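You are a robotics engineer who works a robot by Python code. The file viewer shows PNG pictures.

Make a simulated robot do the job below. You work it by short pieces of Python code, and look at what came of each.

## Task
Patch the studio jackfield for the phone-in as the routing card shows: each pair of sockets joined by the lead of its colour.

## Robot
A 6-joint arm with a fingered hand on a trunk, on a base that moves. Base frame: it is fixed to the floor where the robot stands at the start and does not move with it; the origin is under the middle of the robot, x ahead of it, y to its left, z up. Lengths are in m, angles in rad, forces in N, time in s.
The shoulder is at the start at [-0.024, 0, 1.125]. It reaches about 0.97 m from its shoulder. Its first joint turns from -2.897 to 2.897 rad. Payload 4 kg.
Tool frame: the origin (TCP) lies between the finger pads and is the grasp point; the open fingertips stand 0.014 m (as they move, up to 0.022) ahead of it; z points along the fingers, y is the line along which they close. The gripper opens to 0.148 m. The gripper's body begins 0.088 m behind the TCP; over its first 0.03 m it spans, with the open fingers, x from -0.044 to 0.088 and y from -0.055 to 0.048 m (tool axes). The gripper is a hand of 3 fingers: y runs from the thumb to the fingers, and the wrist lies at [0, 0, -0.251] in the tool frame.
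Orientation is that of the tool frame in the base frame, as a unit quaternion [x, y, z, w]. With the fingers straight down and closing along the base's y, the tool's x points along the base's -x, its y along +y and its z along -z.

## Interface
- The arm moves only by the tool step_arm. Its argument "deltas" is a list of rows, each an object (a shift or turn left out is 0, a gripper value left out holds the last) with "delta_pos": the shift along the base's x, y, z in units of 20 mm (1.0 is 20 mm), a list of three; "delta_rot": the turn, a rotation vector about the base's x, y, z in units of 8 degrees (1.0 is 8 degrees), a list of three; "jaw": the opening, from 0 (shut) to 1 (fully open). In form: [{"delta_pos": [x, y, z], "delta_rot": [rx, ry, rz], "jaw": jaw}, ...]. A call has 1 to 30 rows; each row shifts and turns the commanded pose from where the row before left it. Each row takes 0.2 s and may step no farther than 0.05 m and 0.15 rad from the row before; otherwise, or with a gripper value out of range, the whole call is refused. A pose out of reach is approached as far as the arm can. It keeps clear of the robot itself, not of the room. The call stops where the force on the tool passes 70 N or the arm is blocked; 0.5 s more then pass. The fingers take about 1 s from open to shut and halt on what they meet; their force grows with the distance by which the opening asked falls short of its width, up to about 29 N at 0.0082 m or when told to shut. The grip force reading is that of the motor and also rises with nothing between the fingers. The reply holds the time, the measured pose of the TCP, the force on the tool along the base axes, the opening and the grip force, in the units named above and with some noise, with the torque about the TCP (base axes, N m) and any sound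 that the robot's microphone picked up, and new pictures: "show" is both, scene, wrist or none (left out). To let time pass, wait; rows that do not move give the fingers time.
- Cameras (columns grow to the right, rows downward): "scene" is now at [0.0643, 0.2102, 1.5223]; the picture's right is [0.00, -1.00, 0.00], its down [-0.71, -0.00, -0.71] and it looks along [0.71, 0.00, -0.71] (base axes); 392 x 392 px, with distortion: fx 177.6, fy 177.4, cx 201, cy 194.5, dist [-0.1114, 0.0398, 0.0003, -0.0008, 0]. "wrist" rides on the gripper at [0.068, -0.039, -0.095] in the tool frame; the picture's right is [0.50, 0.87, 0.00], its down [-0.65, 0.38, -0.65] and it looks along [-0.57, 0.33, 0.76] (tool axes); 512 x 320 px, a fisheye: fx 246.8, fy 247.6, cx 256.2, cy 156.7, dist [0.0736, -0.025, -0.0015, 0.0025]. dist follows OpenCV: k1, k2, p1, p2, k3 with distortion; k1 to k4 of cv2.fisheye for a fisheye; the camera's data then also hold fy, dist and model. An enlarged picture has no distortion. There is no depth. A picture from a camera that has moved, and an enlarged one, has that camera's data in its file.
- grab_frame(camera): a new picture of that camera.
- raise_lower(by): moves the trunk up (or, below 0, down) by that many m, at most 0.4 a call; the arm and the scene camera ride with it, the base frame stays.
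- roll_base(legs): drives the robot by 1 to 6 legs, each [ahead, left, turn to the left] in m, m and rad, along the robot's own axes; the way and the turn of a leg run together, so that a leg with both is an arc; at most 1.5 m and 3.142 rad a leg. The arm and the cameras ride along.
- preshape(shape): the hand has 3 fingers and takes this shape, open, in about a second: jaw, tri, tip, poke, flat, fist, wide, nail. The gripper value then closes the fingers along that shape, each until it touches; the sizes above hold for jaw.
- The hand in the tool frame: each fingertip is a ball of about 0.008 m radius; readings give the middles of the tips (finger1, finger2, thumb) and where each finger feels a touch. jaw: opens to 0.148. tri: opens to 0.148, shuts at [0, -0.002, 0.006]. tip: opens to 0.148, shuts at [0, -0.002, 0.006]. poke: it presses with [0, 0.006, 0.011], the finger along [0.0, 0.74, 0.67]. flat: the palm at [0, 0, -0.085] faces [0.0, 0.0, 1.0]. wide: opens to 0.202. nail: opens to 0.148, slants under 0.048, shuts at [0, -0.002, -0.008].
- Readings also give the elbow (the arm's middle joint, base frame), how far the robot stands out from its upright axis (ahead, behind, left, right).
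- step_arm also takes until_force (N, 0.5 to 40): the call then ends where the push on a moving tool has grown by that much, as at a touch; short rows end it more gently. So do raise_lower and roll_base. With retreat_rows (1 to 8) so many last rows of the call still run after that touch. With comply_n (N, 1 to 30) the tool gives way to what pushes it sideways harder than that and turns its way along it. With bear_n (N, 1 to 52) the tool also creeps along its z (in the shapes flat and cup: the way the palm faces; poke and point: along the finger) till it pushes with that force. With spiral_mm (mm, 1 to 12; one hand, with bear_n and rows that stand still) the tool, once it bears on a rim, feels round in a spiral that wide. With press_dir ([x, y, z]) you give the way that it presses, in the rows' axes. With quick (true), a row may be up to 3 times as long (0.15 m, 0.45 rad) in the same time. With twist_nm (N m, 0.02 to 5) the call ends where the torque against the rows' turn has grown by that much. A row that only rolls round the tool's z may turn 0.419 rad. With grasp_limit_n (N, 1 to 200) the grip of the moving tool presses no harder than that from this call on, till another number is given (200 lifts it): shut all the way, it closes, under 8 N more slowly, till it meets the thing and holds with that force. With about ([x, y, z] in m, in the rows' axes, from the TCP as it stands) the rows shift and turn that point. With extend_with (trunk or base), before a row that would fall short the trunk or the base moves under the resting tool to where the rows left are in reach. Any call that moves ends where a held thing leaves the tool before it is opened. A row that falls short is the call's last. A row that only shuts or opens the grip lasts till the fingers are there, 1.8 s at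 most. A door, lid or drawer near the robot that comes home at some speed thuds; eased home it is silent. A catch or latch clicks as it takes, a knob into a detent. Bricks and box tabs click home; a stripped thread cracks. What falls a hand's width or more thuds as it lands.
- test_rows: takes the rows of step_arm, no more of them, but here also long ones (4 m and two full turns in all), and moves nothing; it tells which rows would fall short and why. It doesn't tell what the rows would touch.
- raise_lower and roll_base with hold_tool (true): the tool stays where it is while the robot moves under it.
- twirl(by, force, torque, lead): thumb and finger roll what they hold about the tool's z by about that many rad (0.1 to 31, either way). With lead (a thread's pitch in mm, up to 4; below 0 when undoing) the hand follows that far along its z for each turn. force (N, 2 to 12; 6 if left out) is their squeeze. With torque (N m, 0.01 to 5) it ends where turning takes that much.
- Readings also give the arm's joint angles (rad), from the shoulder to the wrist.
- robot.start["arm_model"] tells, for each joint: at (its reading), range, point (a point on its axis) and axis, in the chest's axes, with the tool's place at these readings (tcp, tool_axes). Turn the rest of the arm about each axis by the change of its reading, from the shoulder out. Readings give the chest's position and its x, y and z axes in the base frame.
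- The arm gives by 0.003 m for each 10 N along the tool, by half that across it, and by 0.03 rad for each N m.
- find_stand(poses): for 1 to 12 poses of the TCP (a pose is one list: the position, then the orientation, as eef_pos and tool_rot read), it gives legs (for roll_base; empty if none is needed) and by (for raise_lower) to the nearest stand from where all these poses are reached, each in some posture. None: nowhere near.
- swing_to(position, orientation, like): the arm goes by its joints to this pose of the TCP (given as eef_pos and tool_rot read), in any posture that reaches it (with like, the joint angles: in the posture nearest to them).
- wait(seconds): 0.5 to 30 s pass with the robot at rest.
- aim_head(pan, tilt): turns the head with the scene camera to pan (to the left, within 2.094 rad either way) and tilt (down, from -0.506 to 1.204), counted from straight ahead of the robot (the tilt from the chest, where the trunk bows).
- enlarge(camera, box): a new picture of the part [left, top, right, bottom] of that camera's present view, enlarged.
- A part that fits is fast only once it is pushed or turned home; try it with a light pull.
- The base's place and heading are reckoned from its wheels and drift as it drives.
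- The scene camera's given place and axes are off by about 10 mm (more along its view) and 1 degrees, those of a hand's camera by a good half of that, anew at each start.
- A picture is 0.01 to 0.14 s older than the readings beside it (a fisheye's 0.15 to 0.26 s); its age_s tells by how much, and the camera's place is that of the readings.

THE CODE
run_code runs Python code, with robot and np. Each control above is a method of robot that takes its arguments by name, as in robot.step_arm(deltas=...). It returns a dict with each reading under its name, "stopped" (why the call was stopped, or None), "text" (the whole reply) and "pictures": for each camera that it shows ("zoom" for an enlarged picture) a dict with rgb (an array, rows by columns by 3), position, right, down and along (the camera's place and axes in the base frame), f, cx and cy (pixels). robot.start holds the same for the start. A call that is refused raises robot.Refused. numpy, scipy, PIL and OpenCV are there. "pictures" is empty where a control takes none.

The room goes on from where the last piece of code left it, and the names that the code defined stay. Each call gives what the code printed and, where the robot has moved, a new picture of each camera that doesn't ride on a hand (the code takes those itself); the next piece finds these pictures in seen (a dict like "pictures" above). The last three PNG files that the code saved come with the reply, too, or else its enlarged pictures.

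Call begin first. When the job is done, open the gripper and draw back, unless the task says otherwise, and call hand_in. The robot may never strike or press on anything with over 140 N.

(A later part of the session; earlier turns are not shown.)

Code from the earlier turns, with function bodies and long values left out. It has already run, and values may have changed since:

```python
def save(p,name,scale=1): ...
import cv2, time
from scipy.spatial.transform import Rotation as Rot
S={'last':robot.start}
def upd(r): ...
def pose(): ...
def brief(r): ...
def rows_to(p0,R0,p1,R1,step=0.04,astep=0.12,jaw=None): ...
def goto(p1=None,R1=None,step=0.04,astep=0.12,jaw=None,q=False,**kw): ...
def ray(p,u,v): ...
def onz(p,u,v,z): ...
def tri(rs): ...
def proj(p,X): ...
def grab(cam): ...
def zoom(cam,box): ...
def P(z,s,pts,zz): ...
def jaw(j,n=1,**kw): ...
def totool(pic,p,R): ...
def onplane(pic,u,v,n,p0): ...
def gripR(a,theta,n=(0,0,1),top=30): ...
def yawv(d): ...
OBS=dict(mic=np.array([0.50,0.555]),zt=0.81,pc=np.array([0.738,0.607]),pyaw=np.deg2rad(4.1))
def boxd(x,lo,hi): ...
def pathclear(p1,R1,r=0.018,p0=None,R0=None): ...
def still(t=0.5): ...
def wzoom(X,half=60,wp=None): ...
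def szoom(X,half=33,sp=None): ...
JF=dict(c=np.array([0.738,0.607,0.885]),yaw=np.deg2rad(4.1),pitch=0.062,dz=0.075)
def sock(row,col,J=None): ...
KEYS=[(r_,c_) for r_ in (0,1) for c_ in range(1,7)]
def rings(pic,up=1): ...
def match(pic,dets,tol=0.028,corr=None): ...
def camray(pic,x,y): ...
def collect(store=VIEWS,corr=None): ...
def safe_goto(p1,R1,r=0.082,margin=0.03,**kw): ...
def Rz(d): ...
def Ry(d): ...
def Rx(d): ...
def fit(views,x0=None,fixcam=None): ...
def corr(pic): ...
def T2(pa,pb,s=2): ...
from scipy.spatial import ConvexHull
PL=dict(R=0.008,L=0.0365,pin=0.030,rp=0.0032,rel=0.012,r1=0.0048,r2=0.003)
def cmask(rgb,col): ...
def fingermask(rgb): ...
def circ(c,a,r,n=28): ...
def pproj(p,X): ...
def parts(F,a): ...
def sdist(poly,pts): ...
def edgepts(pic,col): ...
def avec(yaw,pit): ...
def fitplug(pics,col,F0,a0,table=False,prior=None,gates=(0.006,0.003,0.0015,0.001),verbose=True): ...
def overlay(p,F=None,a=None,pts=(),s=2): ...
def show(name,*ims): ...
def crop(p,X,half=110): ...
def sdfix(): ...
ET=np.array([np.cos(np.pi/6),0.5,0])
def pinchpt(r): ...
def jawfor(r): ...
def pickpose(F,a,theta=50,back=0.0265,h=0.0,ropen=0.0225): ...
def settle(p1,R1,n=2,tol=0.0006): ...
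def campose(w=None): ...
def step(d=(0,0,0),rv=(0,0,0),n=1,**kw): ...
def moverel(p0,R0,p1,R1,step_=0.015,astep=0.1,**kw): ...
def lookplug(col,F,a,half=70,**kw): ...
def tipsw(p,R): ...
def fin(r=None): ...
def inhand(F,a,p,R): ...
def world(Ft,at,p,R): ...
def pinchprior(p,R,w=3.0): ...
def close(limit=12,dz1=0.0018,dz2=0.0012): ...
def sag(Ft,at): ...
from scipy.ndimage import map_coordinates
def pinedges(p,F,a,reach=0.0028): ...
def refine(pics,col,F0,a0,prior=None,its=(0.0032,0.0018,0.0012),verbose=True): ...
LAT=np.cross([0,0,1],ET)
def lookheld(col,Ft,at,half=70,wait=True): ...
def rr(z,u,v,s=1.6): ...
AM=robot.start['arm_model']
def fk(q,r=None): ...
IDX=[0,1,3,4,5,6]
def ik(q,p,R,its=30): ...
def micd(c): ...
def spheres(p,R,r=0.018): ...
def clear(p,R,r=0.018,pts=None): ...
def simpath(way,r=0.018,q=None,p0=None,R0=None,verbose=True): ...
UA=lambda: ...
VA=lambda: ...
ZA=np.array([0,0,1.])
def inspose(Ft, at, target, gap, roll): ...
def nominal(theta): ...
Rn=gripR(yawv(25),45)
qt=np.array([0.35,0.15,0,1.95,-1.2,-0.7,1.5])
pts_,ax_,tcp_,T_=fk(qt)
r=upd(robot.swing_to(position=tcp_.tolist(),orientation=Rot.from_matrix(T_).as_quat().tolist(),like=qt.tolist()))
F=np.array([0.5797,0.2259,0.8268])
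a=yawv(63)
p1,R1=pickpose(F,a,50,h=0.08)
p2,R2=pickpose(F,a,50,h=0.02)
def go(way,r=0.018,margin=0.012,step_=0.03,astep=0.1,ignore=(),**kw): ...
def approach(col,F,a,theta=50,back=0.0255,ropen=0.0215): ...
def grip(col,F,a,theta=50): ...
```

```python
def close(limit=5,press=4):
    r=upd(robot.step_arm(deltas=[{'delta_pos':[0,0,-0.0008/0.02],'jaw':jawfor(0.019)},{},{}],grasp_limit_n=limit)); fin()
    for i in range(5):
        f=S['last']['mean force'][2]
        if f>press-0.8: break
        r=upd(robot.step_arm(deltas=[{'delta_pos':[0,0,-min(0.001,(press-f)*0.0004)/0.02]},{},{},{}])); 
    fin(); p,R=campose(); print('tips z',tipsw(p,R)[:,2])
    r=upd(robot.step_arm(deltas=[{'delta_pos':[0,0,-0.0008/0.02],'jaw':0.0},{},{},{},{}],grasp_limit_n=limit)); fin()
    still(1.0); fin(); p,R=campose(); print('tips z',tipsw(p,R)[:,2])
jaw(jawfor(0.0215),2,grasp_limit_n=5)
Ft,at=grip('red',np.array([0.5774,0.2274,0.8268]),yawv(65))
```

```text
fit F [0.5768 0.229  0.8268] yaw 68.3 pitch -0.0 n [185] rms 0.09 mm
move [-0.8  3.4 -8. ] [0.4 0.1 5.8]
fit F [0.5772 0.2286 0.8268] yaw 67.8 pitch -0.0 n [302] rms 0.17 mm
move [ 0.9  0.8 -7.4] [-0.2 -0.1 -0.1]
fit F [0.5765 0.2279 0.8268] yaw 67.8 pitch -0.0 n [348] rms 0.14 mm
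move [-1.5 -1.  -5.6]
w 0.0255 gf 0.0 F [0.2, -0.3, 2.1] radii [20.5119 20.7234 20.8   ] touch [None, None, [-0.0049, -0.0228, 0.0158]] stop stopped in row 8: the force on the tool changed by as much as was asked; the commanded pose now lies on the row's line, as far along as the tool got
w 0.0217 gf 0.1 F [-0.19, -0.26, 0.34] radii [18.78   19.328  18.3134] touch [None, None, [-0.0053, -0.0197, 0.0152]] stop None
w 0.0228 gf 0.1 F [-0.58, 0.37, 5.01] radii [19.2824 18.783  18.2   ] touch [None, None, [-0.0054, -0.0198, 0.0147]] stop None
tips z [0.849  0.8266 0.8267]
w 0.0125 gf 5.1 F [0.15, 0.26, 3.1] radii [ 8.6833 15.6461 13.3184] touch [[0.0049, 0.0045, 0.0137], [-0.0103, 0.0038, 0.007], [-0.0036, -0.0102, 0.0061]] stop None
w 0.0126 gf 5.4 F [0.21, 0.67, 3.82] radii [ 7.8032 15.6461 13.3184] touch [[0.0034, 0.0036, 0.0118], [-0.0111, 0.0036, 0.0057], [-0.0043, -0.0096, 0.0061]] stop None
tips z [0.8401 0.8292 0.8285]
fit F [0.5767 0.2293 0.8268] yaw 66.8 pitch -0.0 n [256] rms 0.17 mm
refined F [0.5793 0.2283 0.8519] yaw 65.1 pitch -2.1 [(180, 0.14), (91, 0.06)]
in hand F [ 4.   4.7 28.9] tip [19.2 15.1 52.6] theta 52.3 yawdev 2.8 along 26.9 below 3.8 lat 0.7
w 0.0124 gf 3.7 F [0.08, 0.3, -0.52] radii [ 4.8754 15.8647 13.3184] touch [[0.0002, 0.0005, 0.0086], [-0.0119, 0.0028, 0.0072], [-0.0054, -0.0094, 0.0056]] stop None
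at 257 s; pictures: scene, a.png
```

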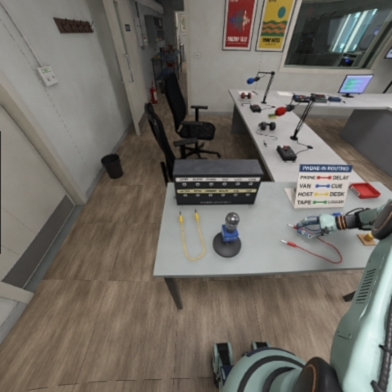

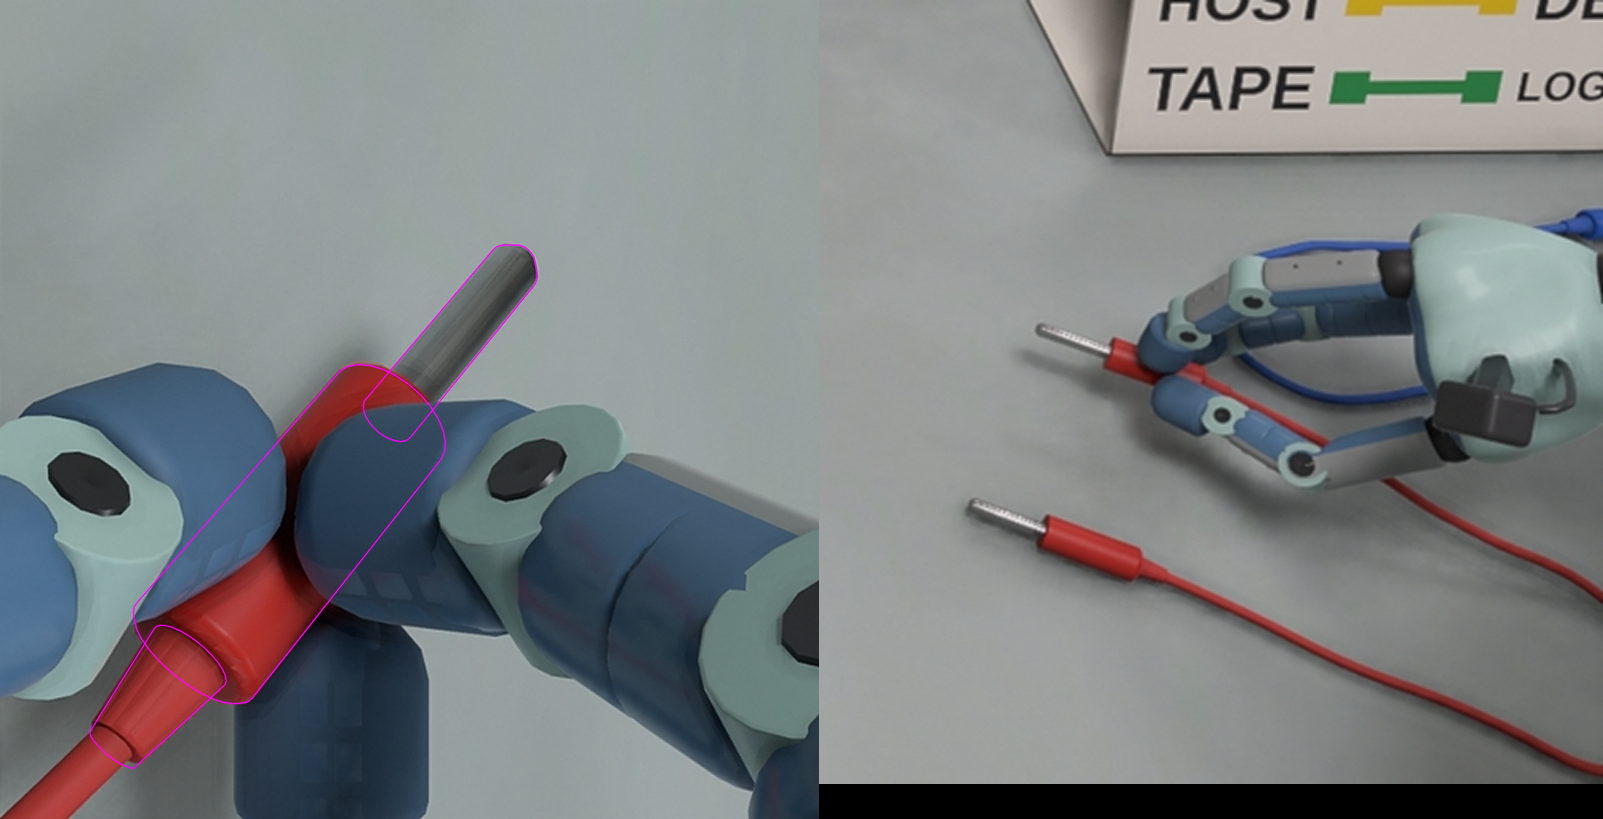

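```python
for i in range(3):
    still(4); Ft,at,z,p,R=lookheld('red',Ft,at,wait=False); fin()
F1,a1=world(Ft,at,p,R); show('a.png',overlay(z,F1,a1,s=1.6),overlay(szoom(F1-a1*0.02),s=2))
```

```text
refined F [0.5799 0.2282 0.8513] yaw 65.2 pitch -2.5 [(181, 0.14), (89, 0.05)]
in hand F [ 3.4  4.9 29.4] tip [18.5 15.3 53.2] theta 52.6 yawdev 2.7 along 27.3 below 4.7 lat 0.5
w 0.0128 gf 4.2 F [-0.04, -0.04, -0.2] radii [ 4.8754 17.0018 13.3184] touch [[-0.0008, 0.0005, 0.0075], [-0.0122, 0.0028, 0.0058], [-0.0042, -0.008, 0.006]] stop None
refined F [0.5784 0.2293 0.8512] yaw 68.5 pitch -2.4 [(182, 0.13), (96, 0.09)]
in hand F [ 4.6  3.5 29.8] tip [20.5 12.4 53.7] theta 52.5 yawdev -0.6 along 27.6 below 4.1 lat -1.1
w 0.0112 gf 3.6 F [-0.09, -0.07, -0.26] radii [ 5.831  17.0988 13.3184] touch [[-0.0011, 0.0013, 0.0092], [-0.0109, 0.0028, 0.0068], [-0.004, -0.0094, 0.0056]] stop None
refined F [0.5787 0.2289 0.8511] yaw 66.9 pitch -3.4 [(182, 0.15), (93, 0.09)]
in hand F [ 4.1  3.8 29.7] tip [19.3 13.2 53.8] theta 53.6 yawdev 1.0 along 27.4 below 4.4 lat 0.2
w 0.0116 gf 4.3 F [0.08, 0.03, -0.42] radii [ 5.831  15.1605 13.3184] touch [[-0.0007, 0.0014, 0.0096], [-0.0102, 0.0029, 0.005], [-0.0046, -0.009, 0.0065]] stop None
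at 269 s; pictures: scene, a.png
```

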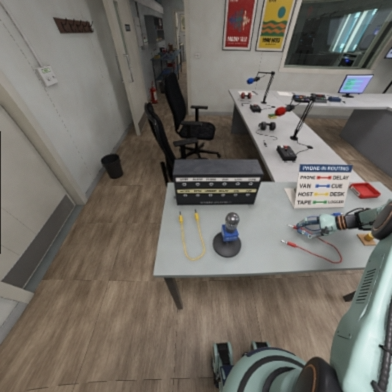

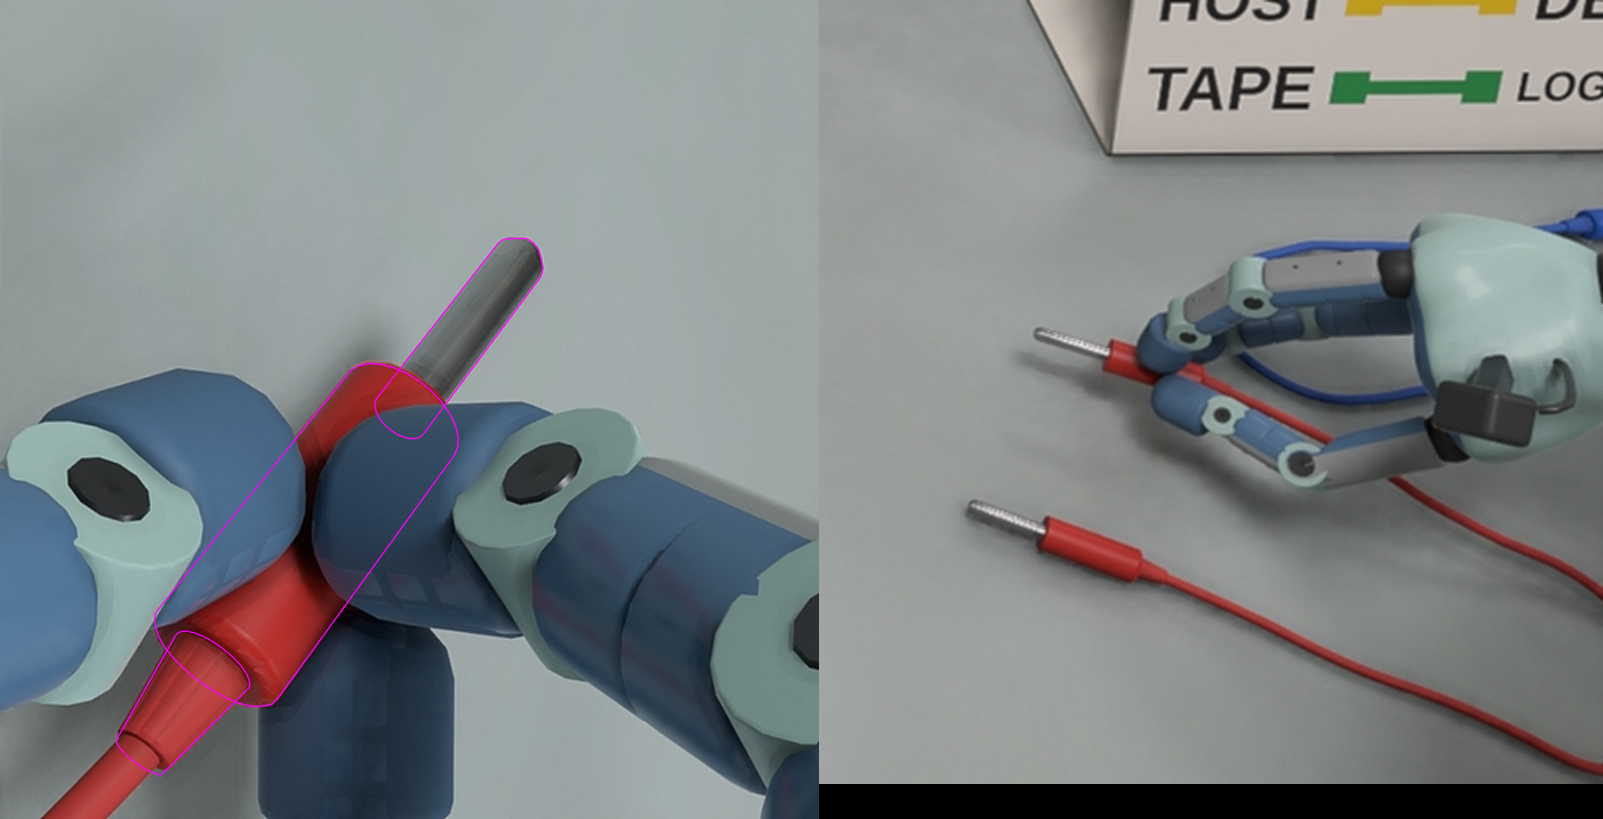

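```python
K=(0,4); ROLL=70
p,R=campose()
pA,RA=inspose(Ft,at,sock(*K)-VA()*0.17,0.04,ROLL)
pB,RB=inspose(Ft,at,sock(*K)-VA()*0.05,0.014,ROLL)
pC,RC=inspose(Ft,at,sock(*K),0.010,ROLL)
print(simpath([(p+[0,0,0.04],R),(pA,RA),(pB,RB),(pC,RC)],0.015))
go([(p+[0,0,0.04],R),(pA,RA)],0.015,step_=0.02,astep=0.08)
Ft,at,z,p,R=lookheld('red',Ft,at); fin()
F1,a1=world(Ft,at,p,R); show('a.png',overlay(z,F1,a1,s=1.6),overlay(szoom(F1-a1*0.02,50),s=2)); save(grab('wrist'),'b.png',2)
```

```text
q [ 0.76  0.96  1.27 -2.21 -1.35  1.81] minj6 1.33 jump 0.04 err 0.000 lim 0.66 {'table': (0.049, 'tip')}
 q [ 0.49  0.95  1.8  -1.16 -1.32  2.61] minj6 1.32 jump 0.05 err 0.000 lim 0.40 {'table': (0.03, 'kn'), 'box': (0.075, 'tip')}
 q [ 0.24  0.92  1.88 -0.9  -1.26  2.52] minj6 1.26 jump 0.04 err 0.000 lim 0.41 {'table': (0.03, 'kn'), 'box': (0.048, 'tip'), 'mic': (0.059, 'base')}
 q [ 0.13  0.91  1.9  -0.79 -1.25  2.48] minj6 1.25 jump 0.06 err 0.000 lim 0.50 {'table': (0.03, 'kn'), 'box': (0.044, 'tip'), 'mic': (0.021, 'body')}
(np.True_, {'table': (0.03, 'kn'), 'box': (0.044, 'tip'), 'mic': (0.021, 'body'), 'card': (0.116, 'kn')}, array([ 0.1322,  0.9095,  0.    ,  1.8984, -0.792 , -1.2472,  2.482 ]))
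 q [ 0.76  0.96  1.27 -2.21 -1.35  1.81] minj6 1.33 jump 0.04 err 0.000 lim 0.66 {'table': (0.048, 'tip')}
 q [ 0.49  0.95  1.8  -1.16 -1.32  2.61] minj6 1.32 jump 0.05 err 0.000 lim 0.40 {'table': (0.03, 'kn'), 'box': (0.075, 'tip')}
q [0.483, 0.944, 0.0, 1.81, -1.154, -1.314, 2.599]
refined F [0.6679 0.3965 0.8977] yaw 10.8 pitch -0.6 [(199, 0.08), (85, 0.03)]
in hand F [ 2.8  1.  30.4] tip [15.8  8.  56.5] theta 60.5 yawdev -0.9 along 27.2 below 3.6 lat -1.6
w 0.0124 gf 3.6 F [-0.12, -0.13, -0.43] radii [ 4.6615 15.1605 13.3184] touch [[-0.0016, 0.0004, 0.0069], [-0.0113, 0.0018, 0.006], [-0.0041, -0.009, 0.0059]] stop None
at 276 s; pictures: scene, a.png, b.png
```

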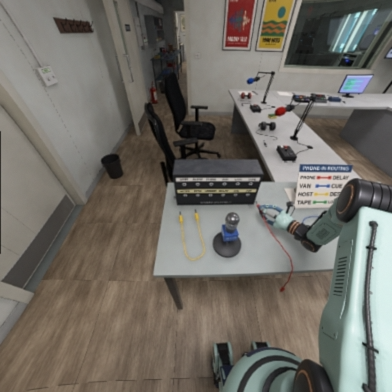

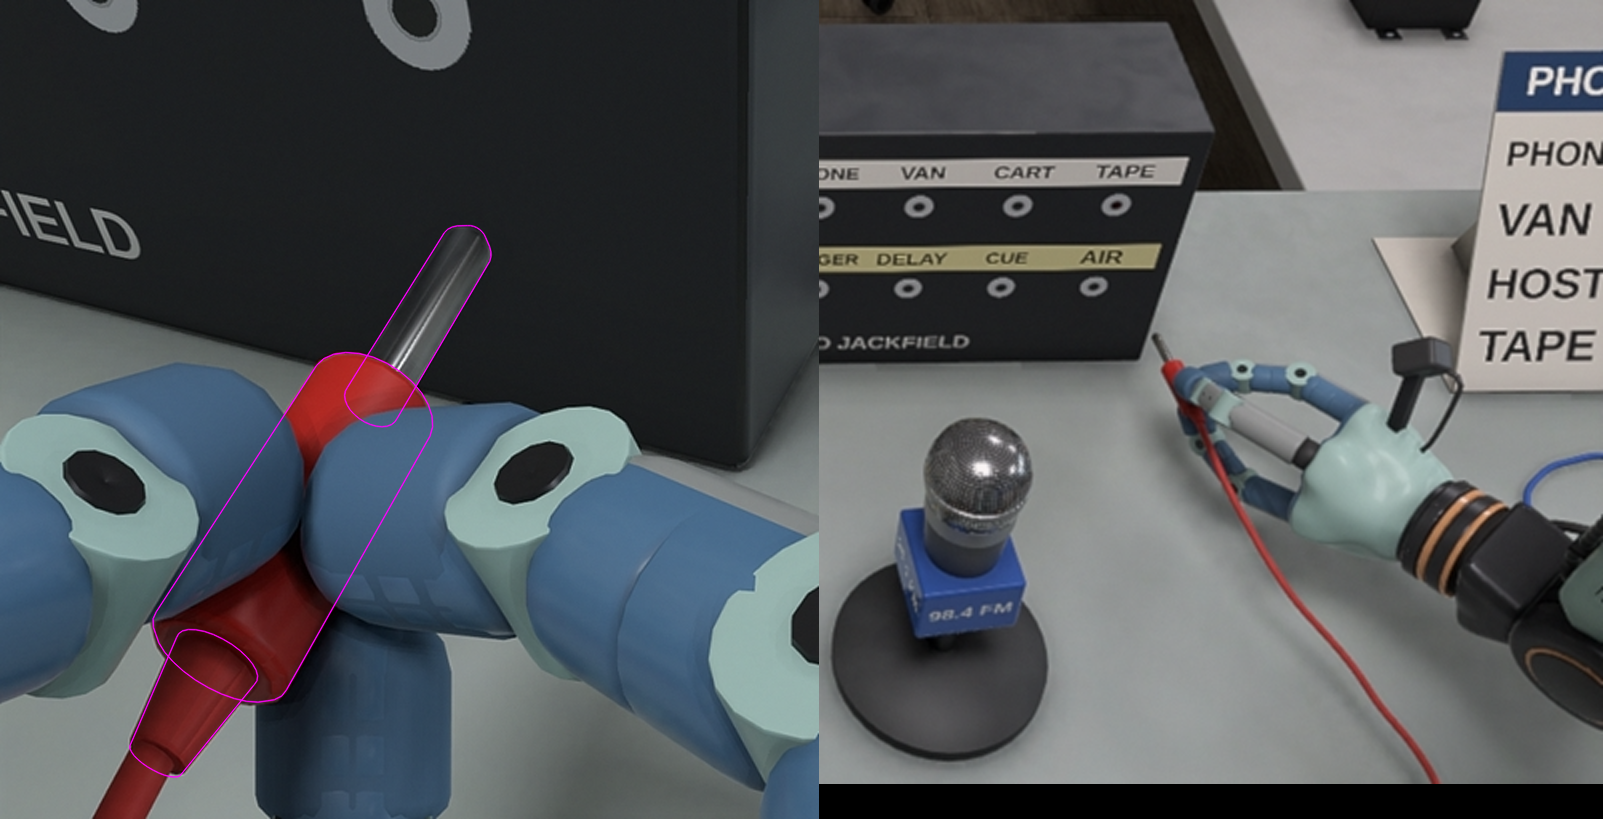

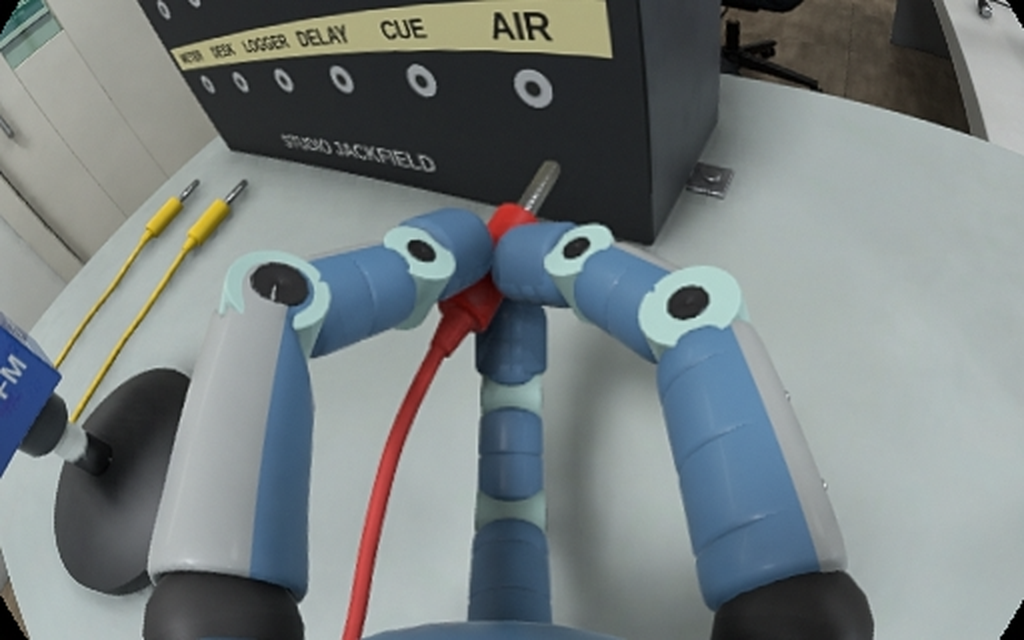

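```python
sp=grab('scene'); z=zoom('scene',[235,200,335,300]); save(z,'a.png',2.5); ZS=z
```

```text
at 279 s; pictures: a.png
```

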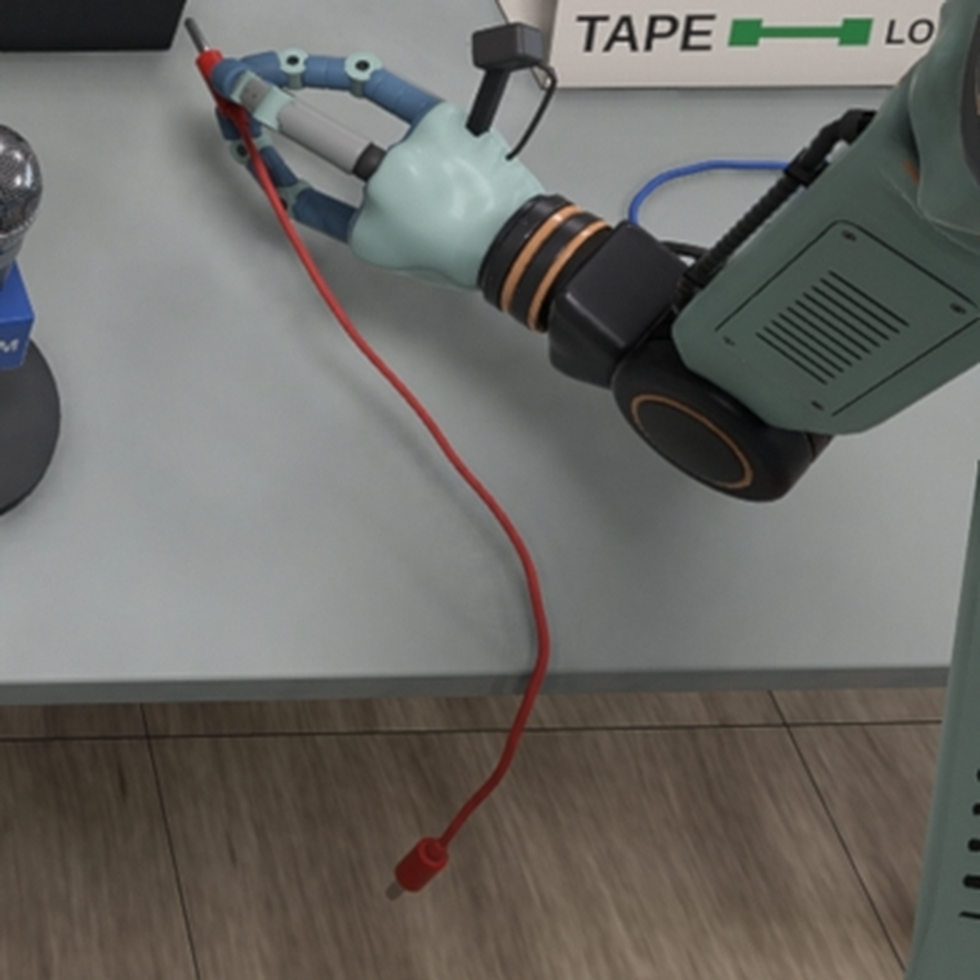

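```python
def uvz(d): return (np.array([d@UA(),d@VA(),d[2]])*1000).round(1)
def tipw(Ft,at,p,R): return R.apply(Ft+at*PL['pin'])+p
def seesock(z,K):
    m=match(z,rings(z),tol=0.012)
    return sock(*K)+m[K][2] if K in m else None
Ft,at,z,p,R=lookheld('red',Ft,at,wait=False)
tgt=sock(*K)-VA()*0.06-UA()*0.016; d=tgt-tipw(Ft,at,p,R); print(uvz(d))
go([(p+d,R)],0.015,step_=0.01,until_force=4)
Ft,at,z,p,R=lookheld('red',Ft,at); fin()
tgt=sock(*K)-UA()*0.012; d=tgt-tipw(Ft,at,p,R); print(uvz(d))
go([(p+d,R)],0.015,step_=0.006,until_force=3)
Ft,at,z,p,R=lookheld('red',Ft,at); fin()
F1,a1=world(Ft,at,p,R); Sx=seesock(z,K); print('seen socket off',None if Sx is None else uvz(Sx-sock(*K)),'tip-sock',uvz(tipw(Ft,at,p,R)-sock(*K)))
zs=szoom(sock(*K)-UA()*0.1,45)
show('a.png',overlay(z,F1,a1,[sock(*K)],s=1.6),overlay(zs,s=2))
```

```text
refined F [0.6679 0.3969 0.8976] yaw 11.9 pitch -0.7 [(194, 0.06), (84, 0.03)]
in hand F [ 2.5  0.8 30.7] tip [15.2  7.4 57. ] theta 61.5 yawdev -1.2 along 27.3 below 3.6 lat -1.6
[25.9 98.8  0.3]
 q [ 0.27  0.92  1.86 -0.94 -1.27  2.53] minj6 1.27 jump 0.04 err 0.000 lim 0.42 {'table': (0.029, 'kn'), 'box': (0.049, 'tip'), 'mic': (0.073, 'base')}
q [0.276, 0.922, 0.0, 1.862, -0.942, -1.265, 2.531]
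refined F [0.6861 0.4982 0.8939] yaw 15.9 pitch -2.2 [(178, 0.11), (75, 0.11)]
in hand F [ 0.   0.1 32. ] tip [11.   5.7 59.4] theta 65.8 yawdev -1.2 along 27.7 below 4.4 lat -1.9
w 0.0115 gf 3.3 F [-0.08, -0.72, 0.11] radii [ 2.8653 16.7538 13.3184] touch [None, [-0.012, 0.0028, 0.0058], [-0.0037, -0.0088, 0.0061]] stop None
[ 5.4 57.   4.7]
 q [ 0.16  0.9   1.9  -0.81 -1.25  2.49] minj6 1.25 jump 0.07 err 0.000 lim 0.49 {'table': (0.029, 'kn'), 'box': (0.044, 'tip'), 'mic': (0.03, 'body')}
q [0.159, 0.897, 0.0, 1.899, -0.82, -1.239, 2.496]
refined F [0.6876 0.5542 0.9016] yaw 15.1 pitch 0.2 [(173, 0.09), (73, 0.13)]
in hand F [ 0.2 -0.1 32.4] tip [12.3  5.  59.3] theta 64.3 yawdev -3.2 along 28.0 below 5.2 lat -2.2
w 0.0115 gf 2.9 F [-0.37, -0.47, -0.31] radii [ 2.8653 16.7538 13.3184] touch [None, [-0.0123, 0.0035, 0.0058], [-0.0041, -0.0091, 0.006]] stop None
seen socket off [0.  0.5 2.6] tip-sock [-12.2  -1.6   4.2]
at 290 s; pictures: scene, a.png
```

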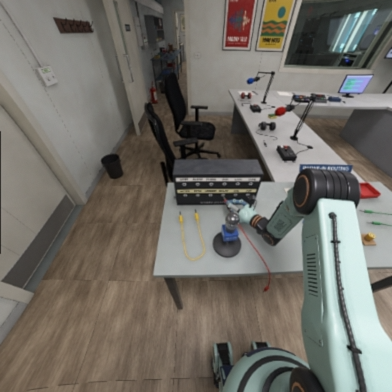

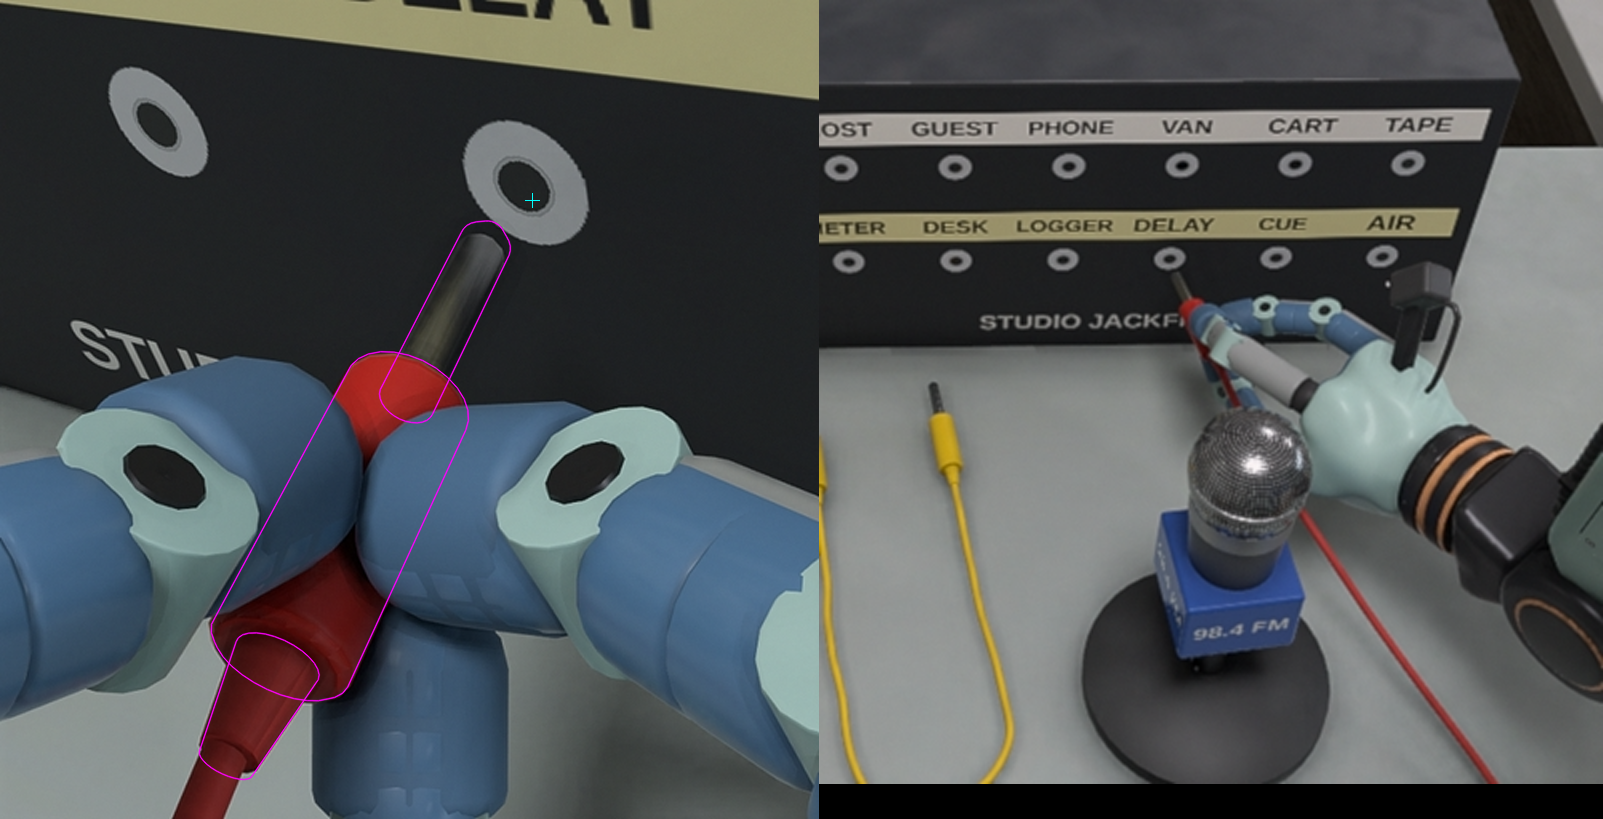

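```python
def bright(p,g=0.55):
    q=dict(p); q['rgb']=(255*(p['rgb']/255.)**g).astype(np.uint8); return q
def grid(im,stepp=100):
    im=im.copy()
    for x in range(0,im.shape[1],stepp):
        for y in range(0,im.shape[0],stepp): cv2.drawMarker(im,(x,y),(0,255,0),cv2.MARKER_CROSS,5,1)
    return im
def localfix(pic,K,tol):
    m=match(pic,rings(pic,2 if pic['rgb'].shape[0]<500 else 1),tol=tol)
    if not m: print('no ring seen'); return pic,None
    ks=[K] if K in m else sorted(m,key=lambda k:np.linalg.norm(sock(*k)-sock(*K)))[:2]
    sh=[]
    for k in ks:
        o,d=ray(pic,m[k][0],m[k][1]); X=sock(*k); sh.append(X-(o+d*((X-o)@d)))
    q=dict(pic); q['position']=pic['position']+np.mean(sh,0); print('fixed on',ks,(np.mean(sh,0)*1000).round(1)); return q,np.mean(sh,0)
def twoview(K,Ft=None,at=None):
    w=grab('wrist'); X=sock(*K)-UA()*0.012
    zw=wzoom(X,43,w); p,R=campose(zw); zw,sh=localfix(corr(zw),K,0.012)
    if sh is not None: p=p+sh
    zs,_=localfix(szoom(X,20),K,0.028)
    Fw=aw=None
    if Ft is not None: Fw,aw=world(Ft,at,p,R)
    show('a.png',grid(overlay(bright(zw),None,None,[sock(*K)],s=800/512)),grid(overlay(bright(zs),None,None,[sock(*K)],s=800/392)))
    return zw,zs,p,R
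def tiptri(zw,zs,pw,ps,K):
    X,e=tri([rr(zw,*pw,800/512),rr(zs,ps[0]-800,ps[1],800/392)]); print('tip-sock uvz',uvz(X-sock(*K)),'miss mm',round(e[0]*2000,2)); return X
zw,zs,p,R=twoview(K)
```

```text
fixed on [(0, 4)] [-0.7 -1.1 -1.9]
fixed on [(0, 4)] [-0.8 -6.3 -0.1]
at 290 s; pictures: a.png
```

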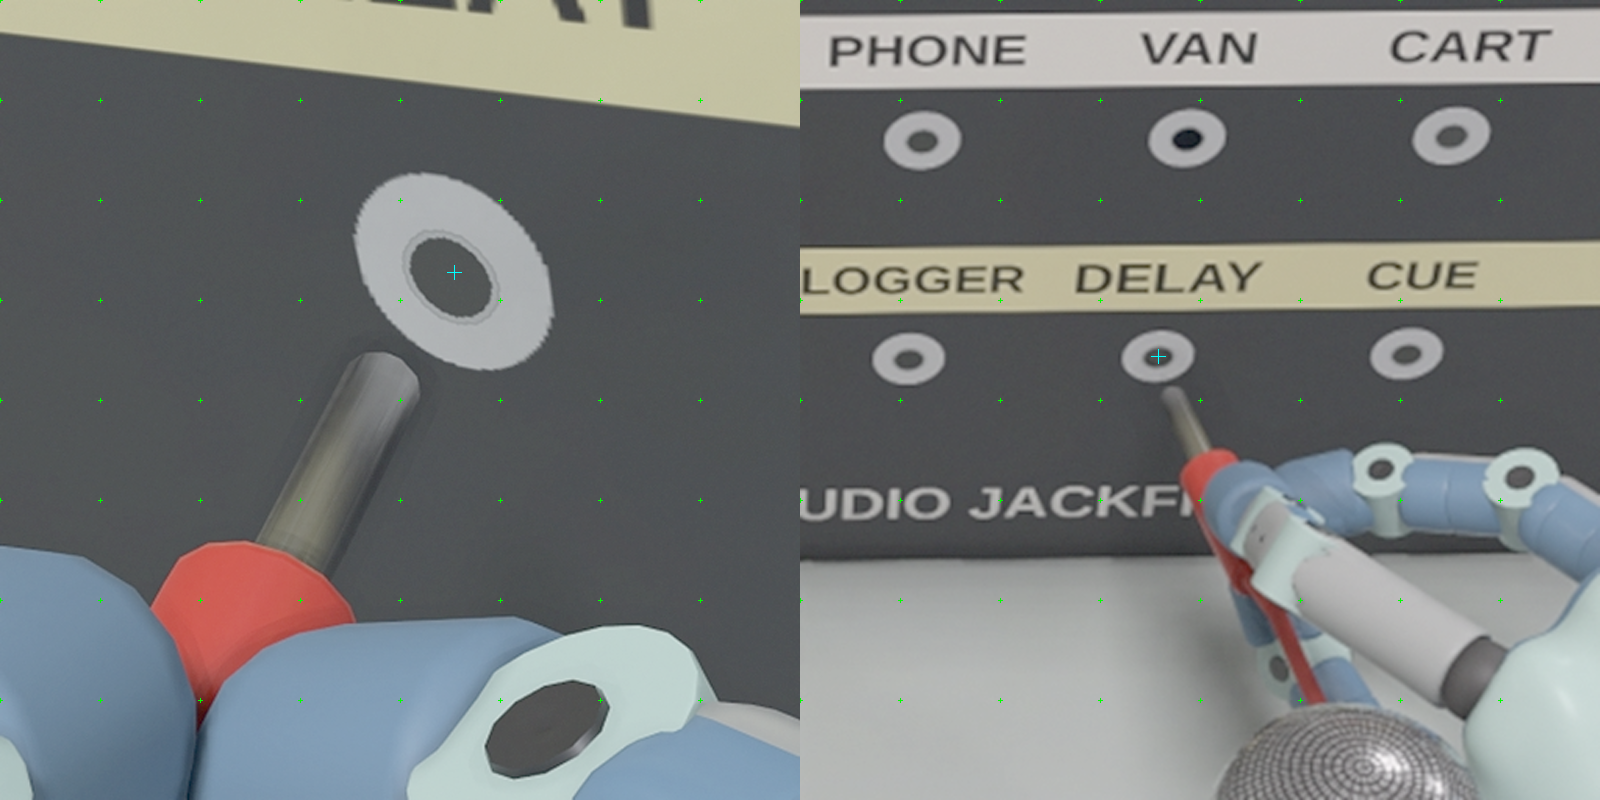

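```python
def pinedges(p,F,a,reach=0.0028):
    g=cv2.GaussianBlur(100*np.log(p['rgb'].astype(np.float32).mean(2)+10),(0,0),1.0)
    q=pproj(p,parts(F,a)[2]); q=q[ConvexHull(q).vertices]; sc=((F-p['position'])@p['along'])/p['f']
    body=pproj(p,parts(F,a)[0]); fm=cv2.dilate(cv2.morphologyEx(fingermask(p['rgb'])*(p['rgb'][...,2]>60).astype(np.uint8),cv2.MORPH_OPEN,np.ones((7,7),np.uint8)),np.ones((9,9),np.uint8))
    cen=q.mean(0); out=[]; rg=[]
    if F[2]>0.87:
        for k in KEYS:
            if np.linalg.norm(sock(*k)-F)<0.09 and (sock(*k)-p['position'])@p['along']>0.02: rg.append(pproj(p,circ(sock(*k),UA(),0.0095)))
    for i in range(len(q)):
        A_,B_=q[i],q[(i+1)%len(q)]; L=np.linalg.norm(B_-A_)
        if L<1e-6: continue
        t=(B_-A_)/L; n=np.array([t[1],-t[0]]); n*=np.sign(n@(A_-cen))
        for s in np.arange(0.5,L,2.5) if L>1 else [L/2]:
            c=A_+t*s
            if sdist(body,c[None])[0]*sc<0.002: continue
            d=np.arange(reach/sc,-reach/sc,-0.5); pts=c+np.outer(d,n)
            if pts.min()<1 or pts[:,0].max()>g.shape[1]-2 or pts[:,1].max()>g.shape[0]-2: continue
            if fm[pts[:,1].astype(int),pts[:,0].astype(int)].any(): continue
            v=map_coordinates(g,[pts[:,1],pts[:,0]],order=1); gr=np.abs(np.gradient(v))*2
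            for poly in rg: gr[np.abs(sdist(poly,pts))*sc<0.0008]=0
            th=max(3.5,0.35*gr.max()); k=[j for j in range(1,len(gr)-1) if gr[j]>=gr[j-1] and gr[j]>=gr[j+1] and gr[j]>th]
            if k: out.append(pts[k[0]])
    return np.array(out).reshape(-1,2)
def lookins(col,Ft,at,K,wait=True,scene=True):
    if wait: still()
    w=grab('wrist'); p,R=campose(w); Fw,aw=world(Ft,at,p,R); z=wzoom(Fw+aw*0.008,75,w); p,R=campose(z); z,sh=localfix(corr(z),K,0.012)
    if sh is not None: p=p+sh
    Fw,aw=world(Ft,at,p,R); pr=pinchprior(p,R,1.0)
    def prior(F,a): return np.r_[pr(F,a),(F-Fw)*1000*0.2,(a-aw)*57*0.05]
    F1,a1=fitplug([z],col,Fw,aw,prior=prior,gates=(0.003,0.002,0.001),verbose=False)
    F1,a1=refine([z],col,F1,a1,prior=prior); Ft,at=inhand(F1,a1,p,R)
    print('theta %.1f yawdev %.1f'%(np.rad2deg(np.arctan2(at[2],at@ET)),np.rad2deg(np.arcsin(at@LAT))),end=' '); sag(Ft,at)
    print('TIP-sock uvz',uvz(F1+a1*PL['pin']-sock(*K)),'front',uvz(F1-sock(*K)),'axis',uvz(a1)/1000)
    ims=[grid(overlay(bright(z,0.7),F1,a1,[sock(*K)],s=800/512))]
    if scene:
        zs,_=localfix(szoom(sock(*K)-UA()*0.02,24),K,0.028); ims.append(overlay(bright(zs,0.7),F1,a1,[sock(*K)],s=800/392))
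    show('a.png',*ims)
    return Ft,at,z,p,R
Ft,at,z,p,R=lookins('red',Ft,at,K,wait=False)
```

```text
fixed on [(0, 4)] [-0.7 -1.  -1.9]
refined F [0.6865 0.5532 0.8994] yaw 16.6 pitch -2.3 [(130, 0.13), (70, 0.14)]
theta 66.6 yawdev -1.3 along 27.8 below 4.4 lat -1.9
TIP-sock uvz [-13.5  -1.7   0.7] front [-42.3  -8.3   1.9] axis [ 0.9741  0.2225 -0.0404]
fixed on [(0, 4)] [-0.9 -6.5 -0.2]
at 290 s; pictures: a.png
```

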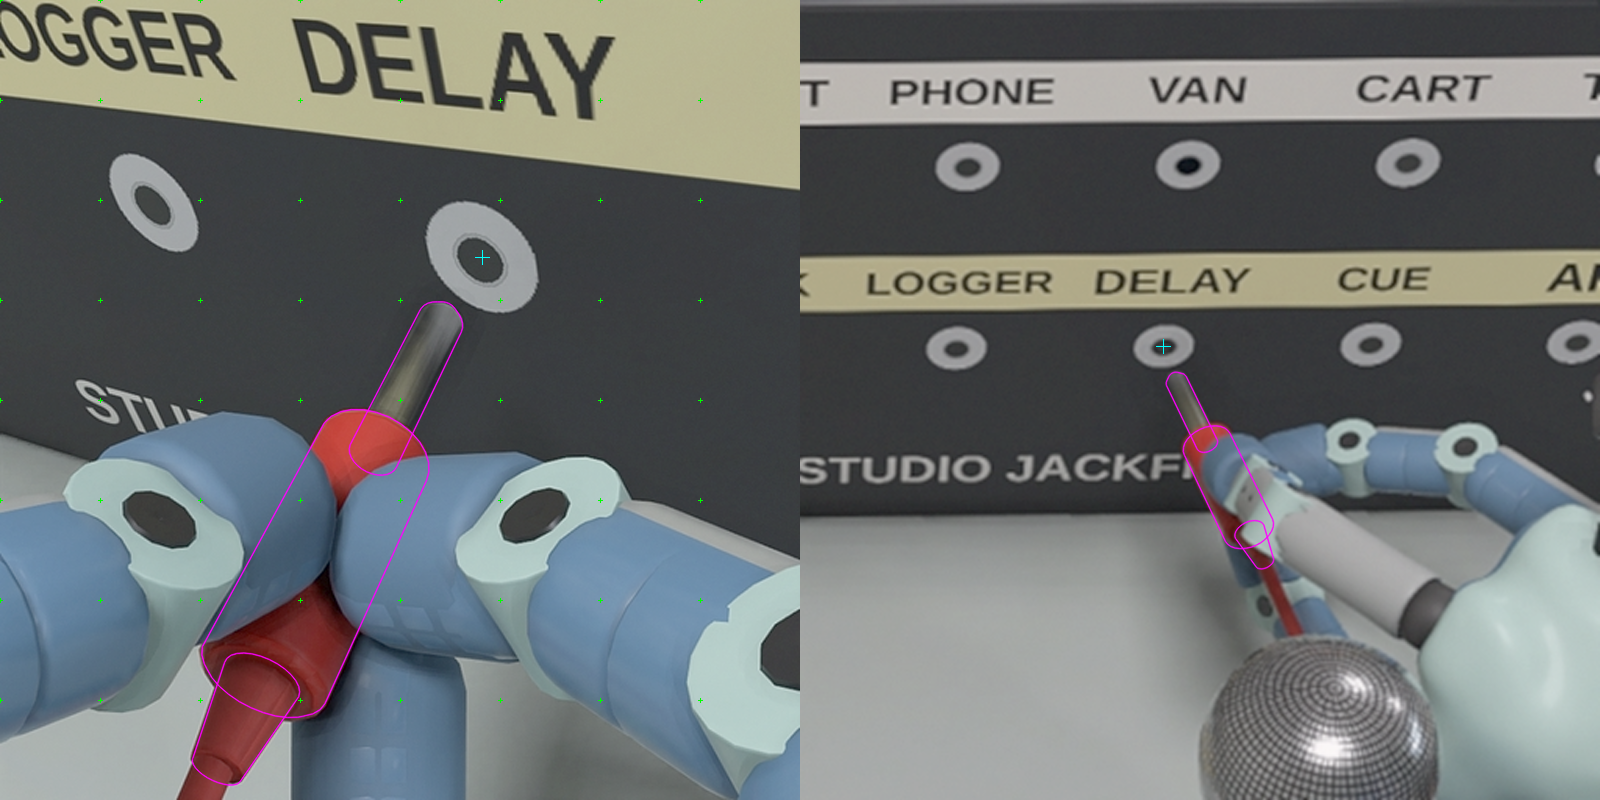

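```python
def W3(u,v,z): return (UA()*u+VA()*v+ZA*z)/1000.
d=sock(*K)+W3(-3,-0.5,0)-tipw(Ft,at,p,R); step(d,n=4)
Ft,at,z,p,R=lookins('red',Ft,at,K,scene=False); fin()
d=sock(*K)+W3(-3,-0.5,0)-tipw(Ft,at,p,R); d-=UA()*(d@UA()); print(uvz(d)); step(d,n=2)
r=step(W3(8,1.2,0),n=10,until_force=1.5); fin()
Ft,at,z,p,R=lookins('red',Ft,at,K); fin()
```

```text
fixed on [(0, 3)] [ 0.3 -1.2 -1.6]
refined F [0.6985 0.5546 0.899 ] yaw 15.1 pitch -0.1 [(137, 0.1), (67, 0.14)]
theta 64.4 yawdev -2.9 along 27.3 below 5.7 lat -1.6
TIP-sock uvz [-1.2 -1.9  1.5] front [-30.2  -7.7   1.5] axis [ 0.9804  0.1972 -0.0011]
w 0.0115 gf 2.8 F [-0.58, 0.21, -0.28] radii [ 2.8653 15.3118 12.8141] touch [[-0.0027, -0.001, 0.0073], [-0.0128, 0.0032, 0.0058], [-0.0043, -0.009, 0.006]] stop None
[-0.   1.4 -1.5]
w 0.0107 gf 3.5 F [-1.6, -1.1, 1.0] radii [ 2.8653 15.3447 12.8141] touch [[-0.0017, -0.0024, 0.0062], [-0.0123, 0.0025, 0.006], [-0.0038, -0.0077, 0.0061]] stop None
fixed on [(0, 3)] [-0.6 -0.1 -0.8]
refined F [0.705  0.558  0.8982] yaw 13.0 pitch 0.1 [(170, 0.07), (57, 0.23)]
theta 62.3 yawdev -2.3 along 26.1 below 5.0 lat -1.8
TIP-sock uvz [5.6 0.1 0.7] front [-23.5  -4.7   0.7] axis [0.9871 0.1601 0.0021]
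fixed on [(0, 3), (0, 5)] [-1.  -6.4 -0.1]
w 0.0107 gf 3.8 F [-1.08, -0.92, -0.15] radii [ 2.8653 15.3447 12.8141] touch [[-0.0018, -0.0022, 0.0063], [-0.0119, 0.0026, 0.0065], [-0.0037, -0.0076, 0.0063]] stop None
at 295 s; pictures: scene, a.png
```

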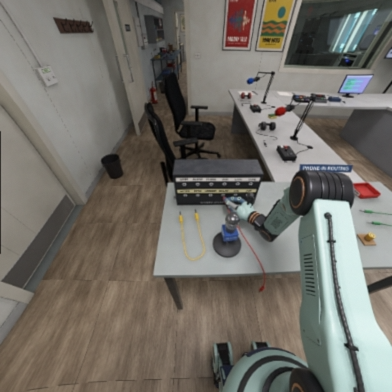

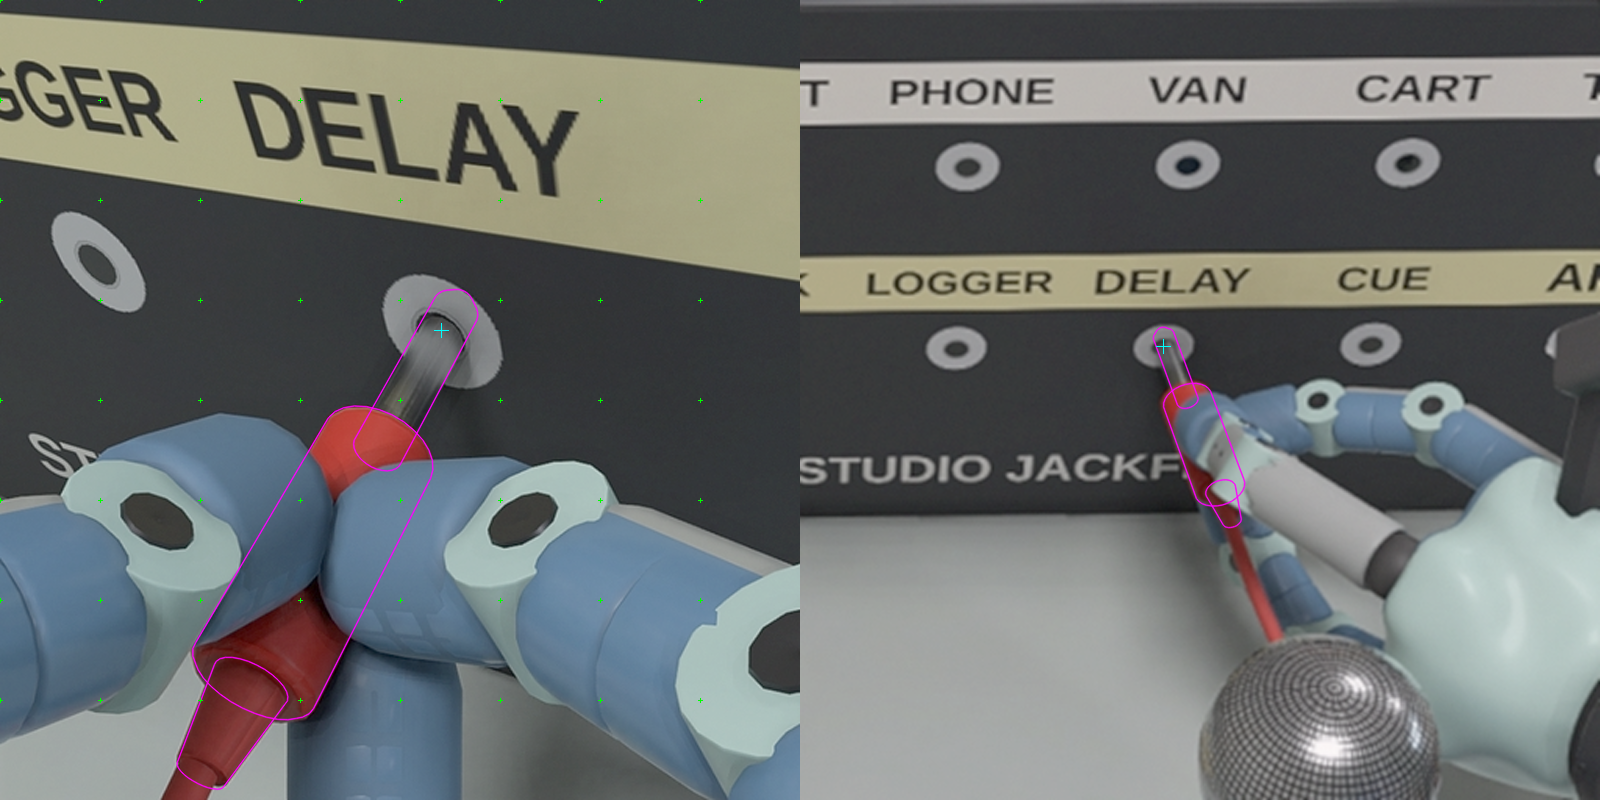

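```python
r=step(W3(2.5,7,-0.3),n=7,until_force=4); fin()
Ft,at,z,p,R=lookins('red',Ft,at,K,scene=False); fin()
F1,a1=world(Ft,at,p,R); off=uvz(F1-a1*0.026-sock(*K)); print('pinch off',off)
r=step(W3(10,-off[1]*0.7,-off[2]*0.5),n=10,until_force=4); fin()
Ft,at,z,p,R=lookins('red',Ft,at,K); fin()
```

```text
w 0.0101 gf 4.9 F [-1.8, -1.2, -0.3] radii [ 2.3345 15.1793 12.8141] touch [[-0.001, -0.0013, 0.0074], [-0.011, 0.0023, 0.0069], [-0.0036, -0.0087, 0.0062]] stop None
fixed on [(0, 3)] [-0.9 -0.8 -2. ]
refined F [0.7079 0.5628 0.8976] yaw 6.1 pitch -2.3 [(168, 0.12), (60, 0.54)]
theta 56.8 yawdev 2.3 along 26.3 below 4.8 lat 0.0
TIP-sock uvz [ 9.1  1.1 -1.1] front [-20.3  -0.1   0.1] axis [ 0.9983  0.0418 -0.04  ]
w 0.0108 gf 3.4 F [-1.79, -0.91, -0.41] radii [ 2.3345 15.0586 12.8141] touch [[-0.0008, -0.0009, 0.0079], [-0.0101, 0.0017, 0.0066], [-0.004, -0.0086, 0.0062]] stop None
pinch off [-46.3  -1.2   1.2]
w 0.0005 gf 4.9 F [-1.8, -2.1, -0.5] radii [ 3.1257 12.9016  9.2005] touch [None, [-0.0098, 0.0039, 0.0103], None] stop stopped in row 9: the force on the tool changed by as much as was asked; the commanded pose now lies on the row's line, as far along as the tool got
fixed on [(0, 3)] [-0.3 -0.9 -1.7]
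refined F [0.7088 0.5656 0.894 ] yaw 5.2 pitch -1.3 [(141, 0.13), (55, 0.23)]
theta 55.6 yawdev 1.7 along 18.2 below 11.0 lat 0.3
TIP-sock uvz [10.3  3.4 -4.2] front [-19.1   2.7  -3.6] axis [ 0.9994  0.0259 -0.0233]
fixed on [(0, 3), (0, 5)] [-1.  -6.4 -0.1]
w 0.0004 gf 4.3 F [-0.25, -1.88, 1.62] radii [ 3.4015 12.9016  9.2005] touch [None, None, [-0.0022, -0.0044, 0.0088]] stop None
at 301 s; pictures: scene, a.png
```

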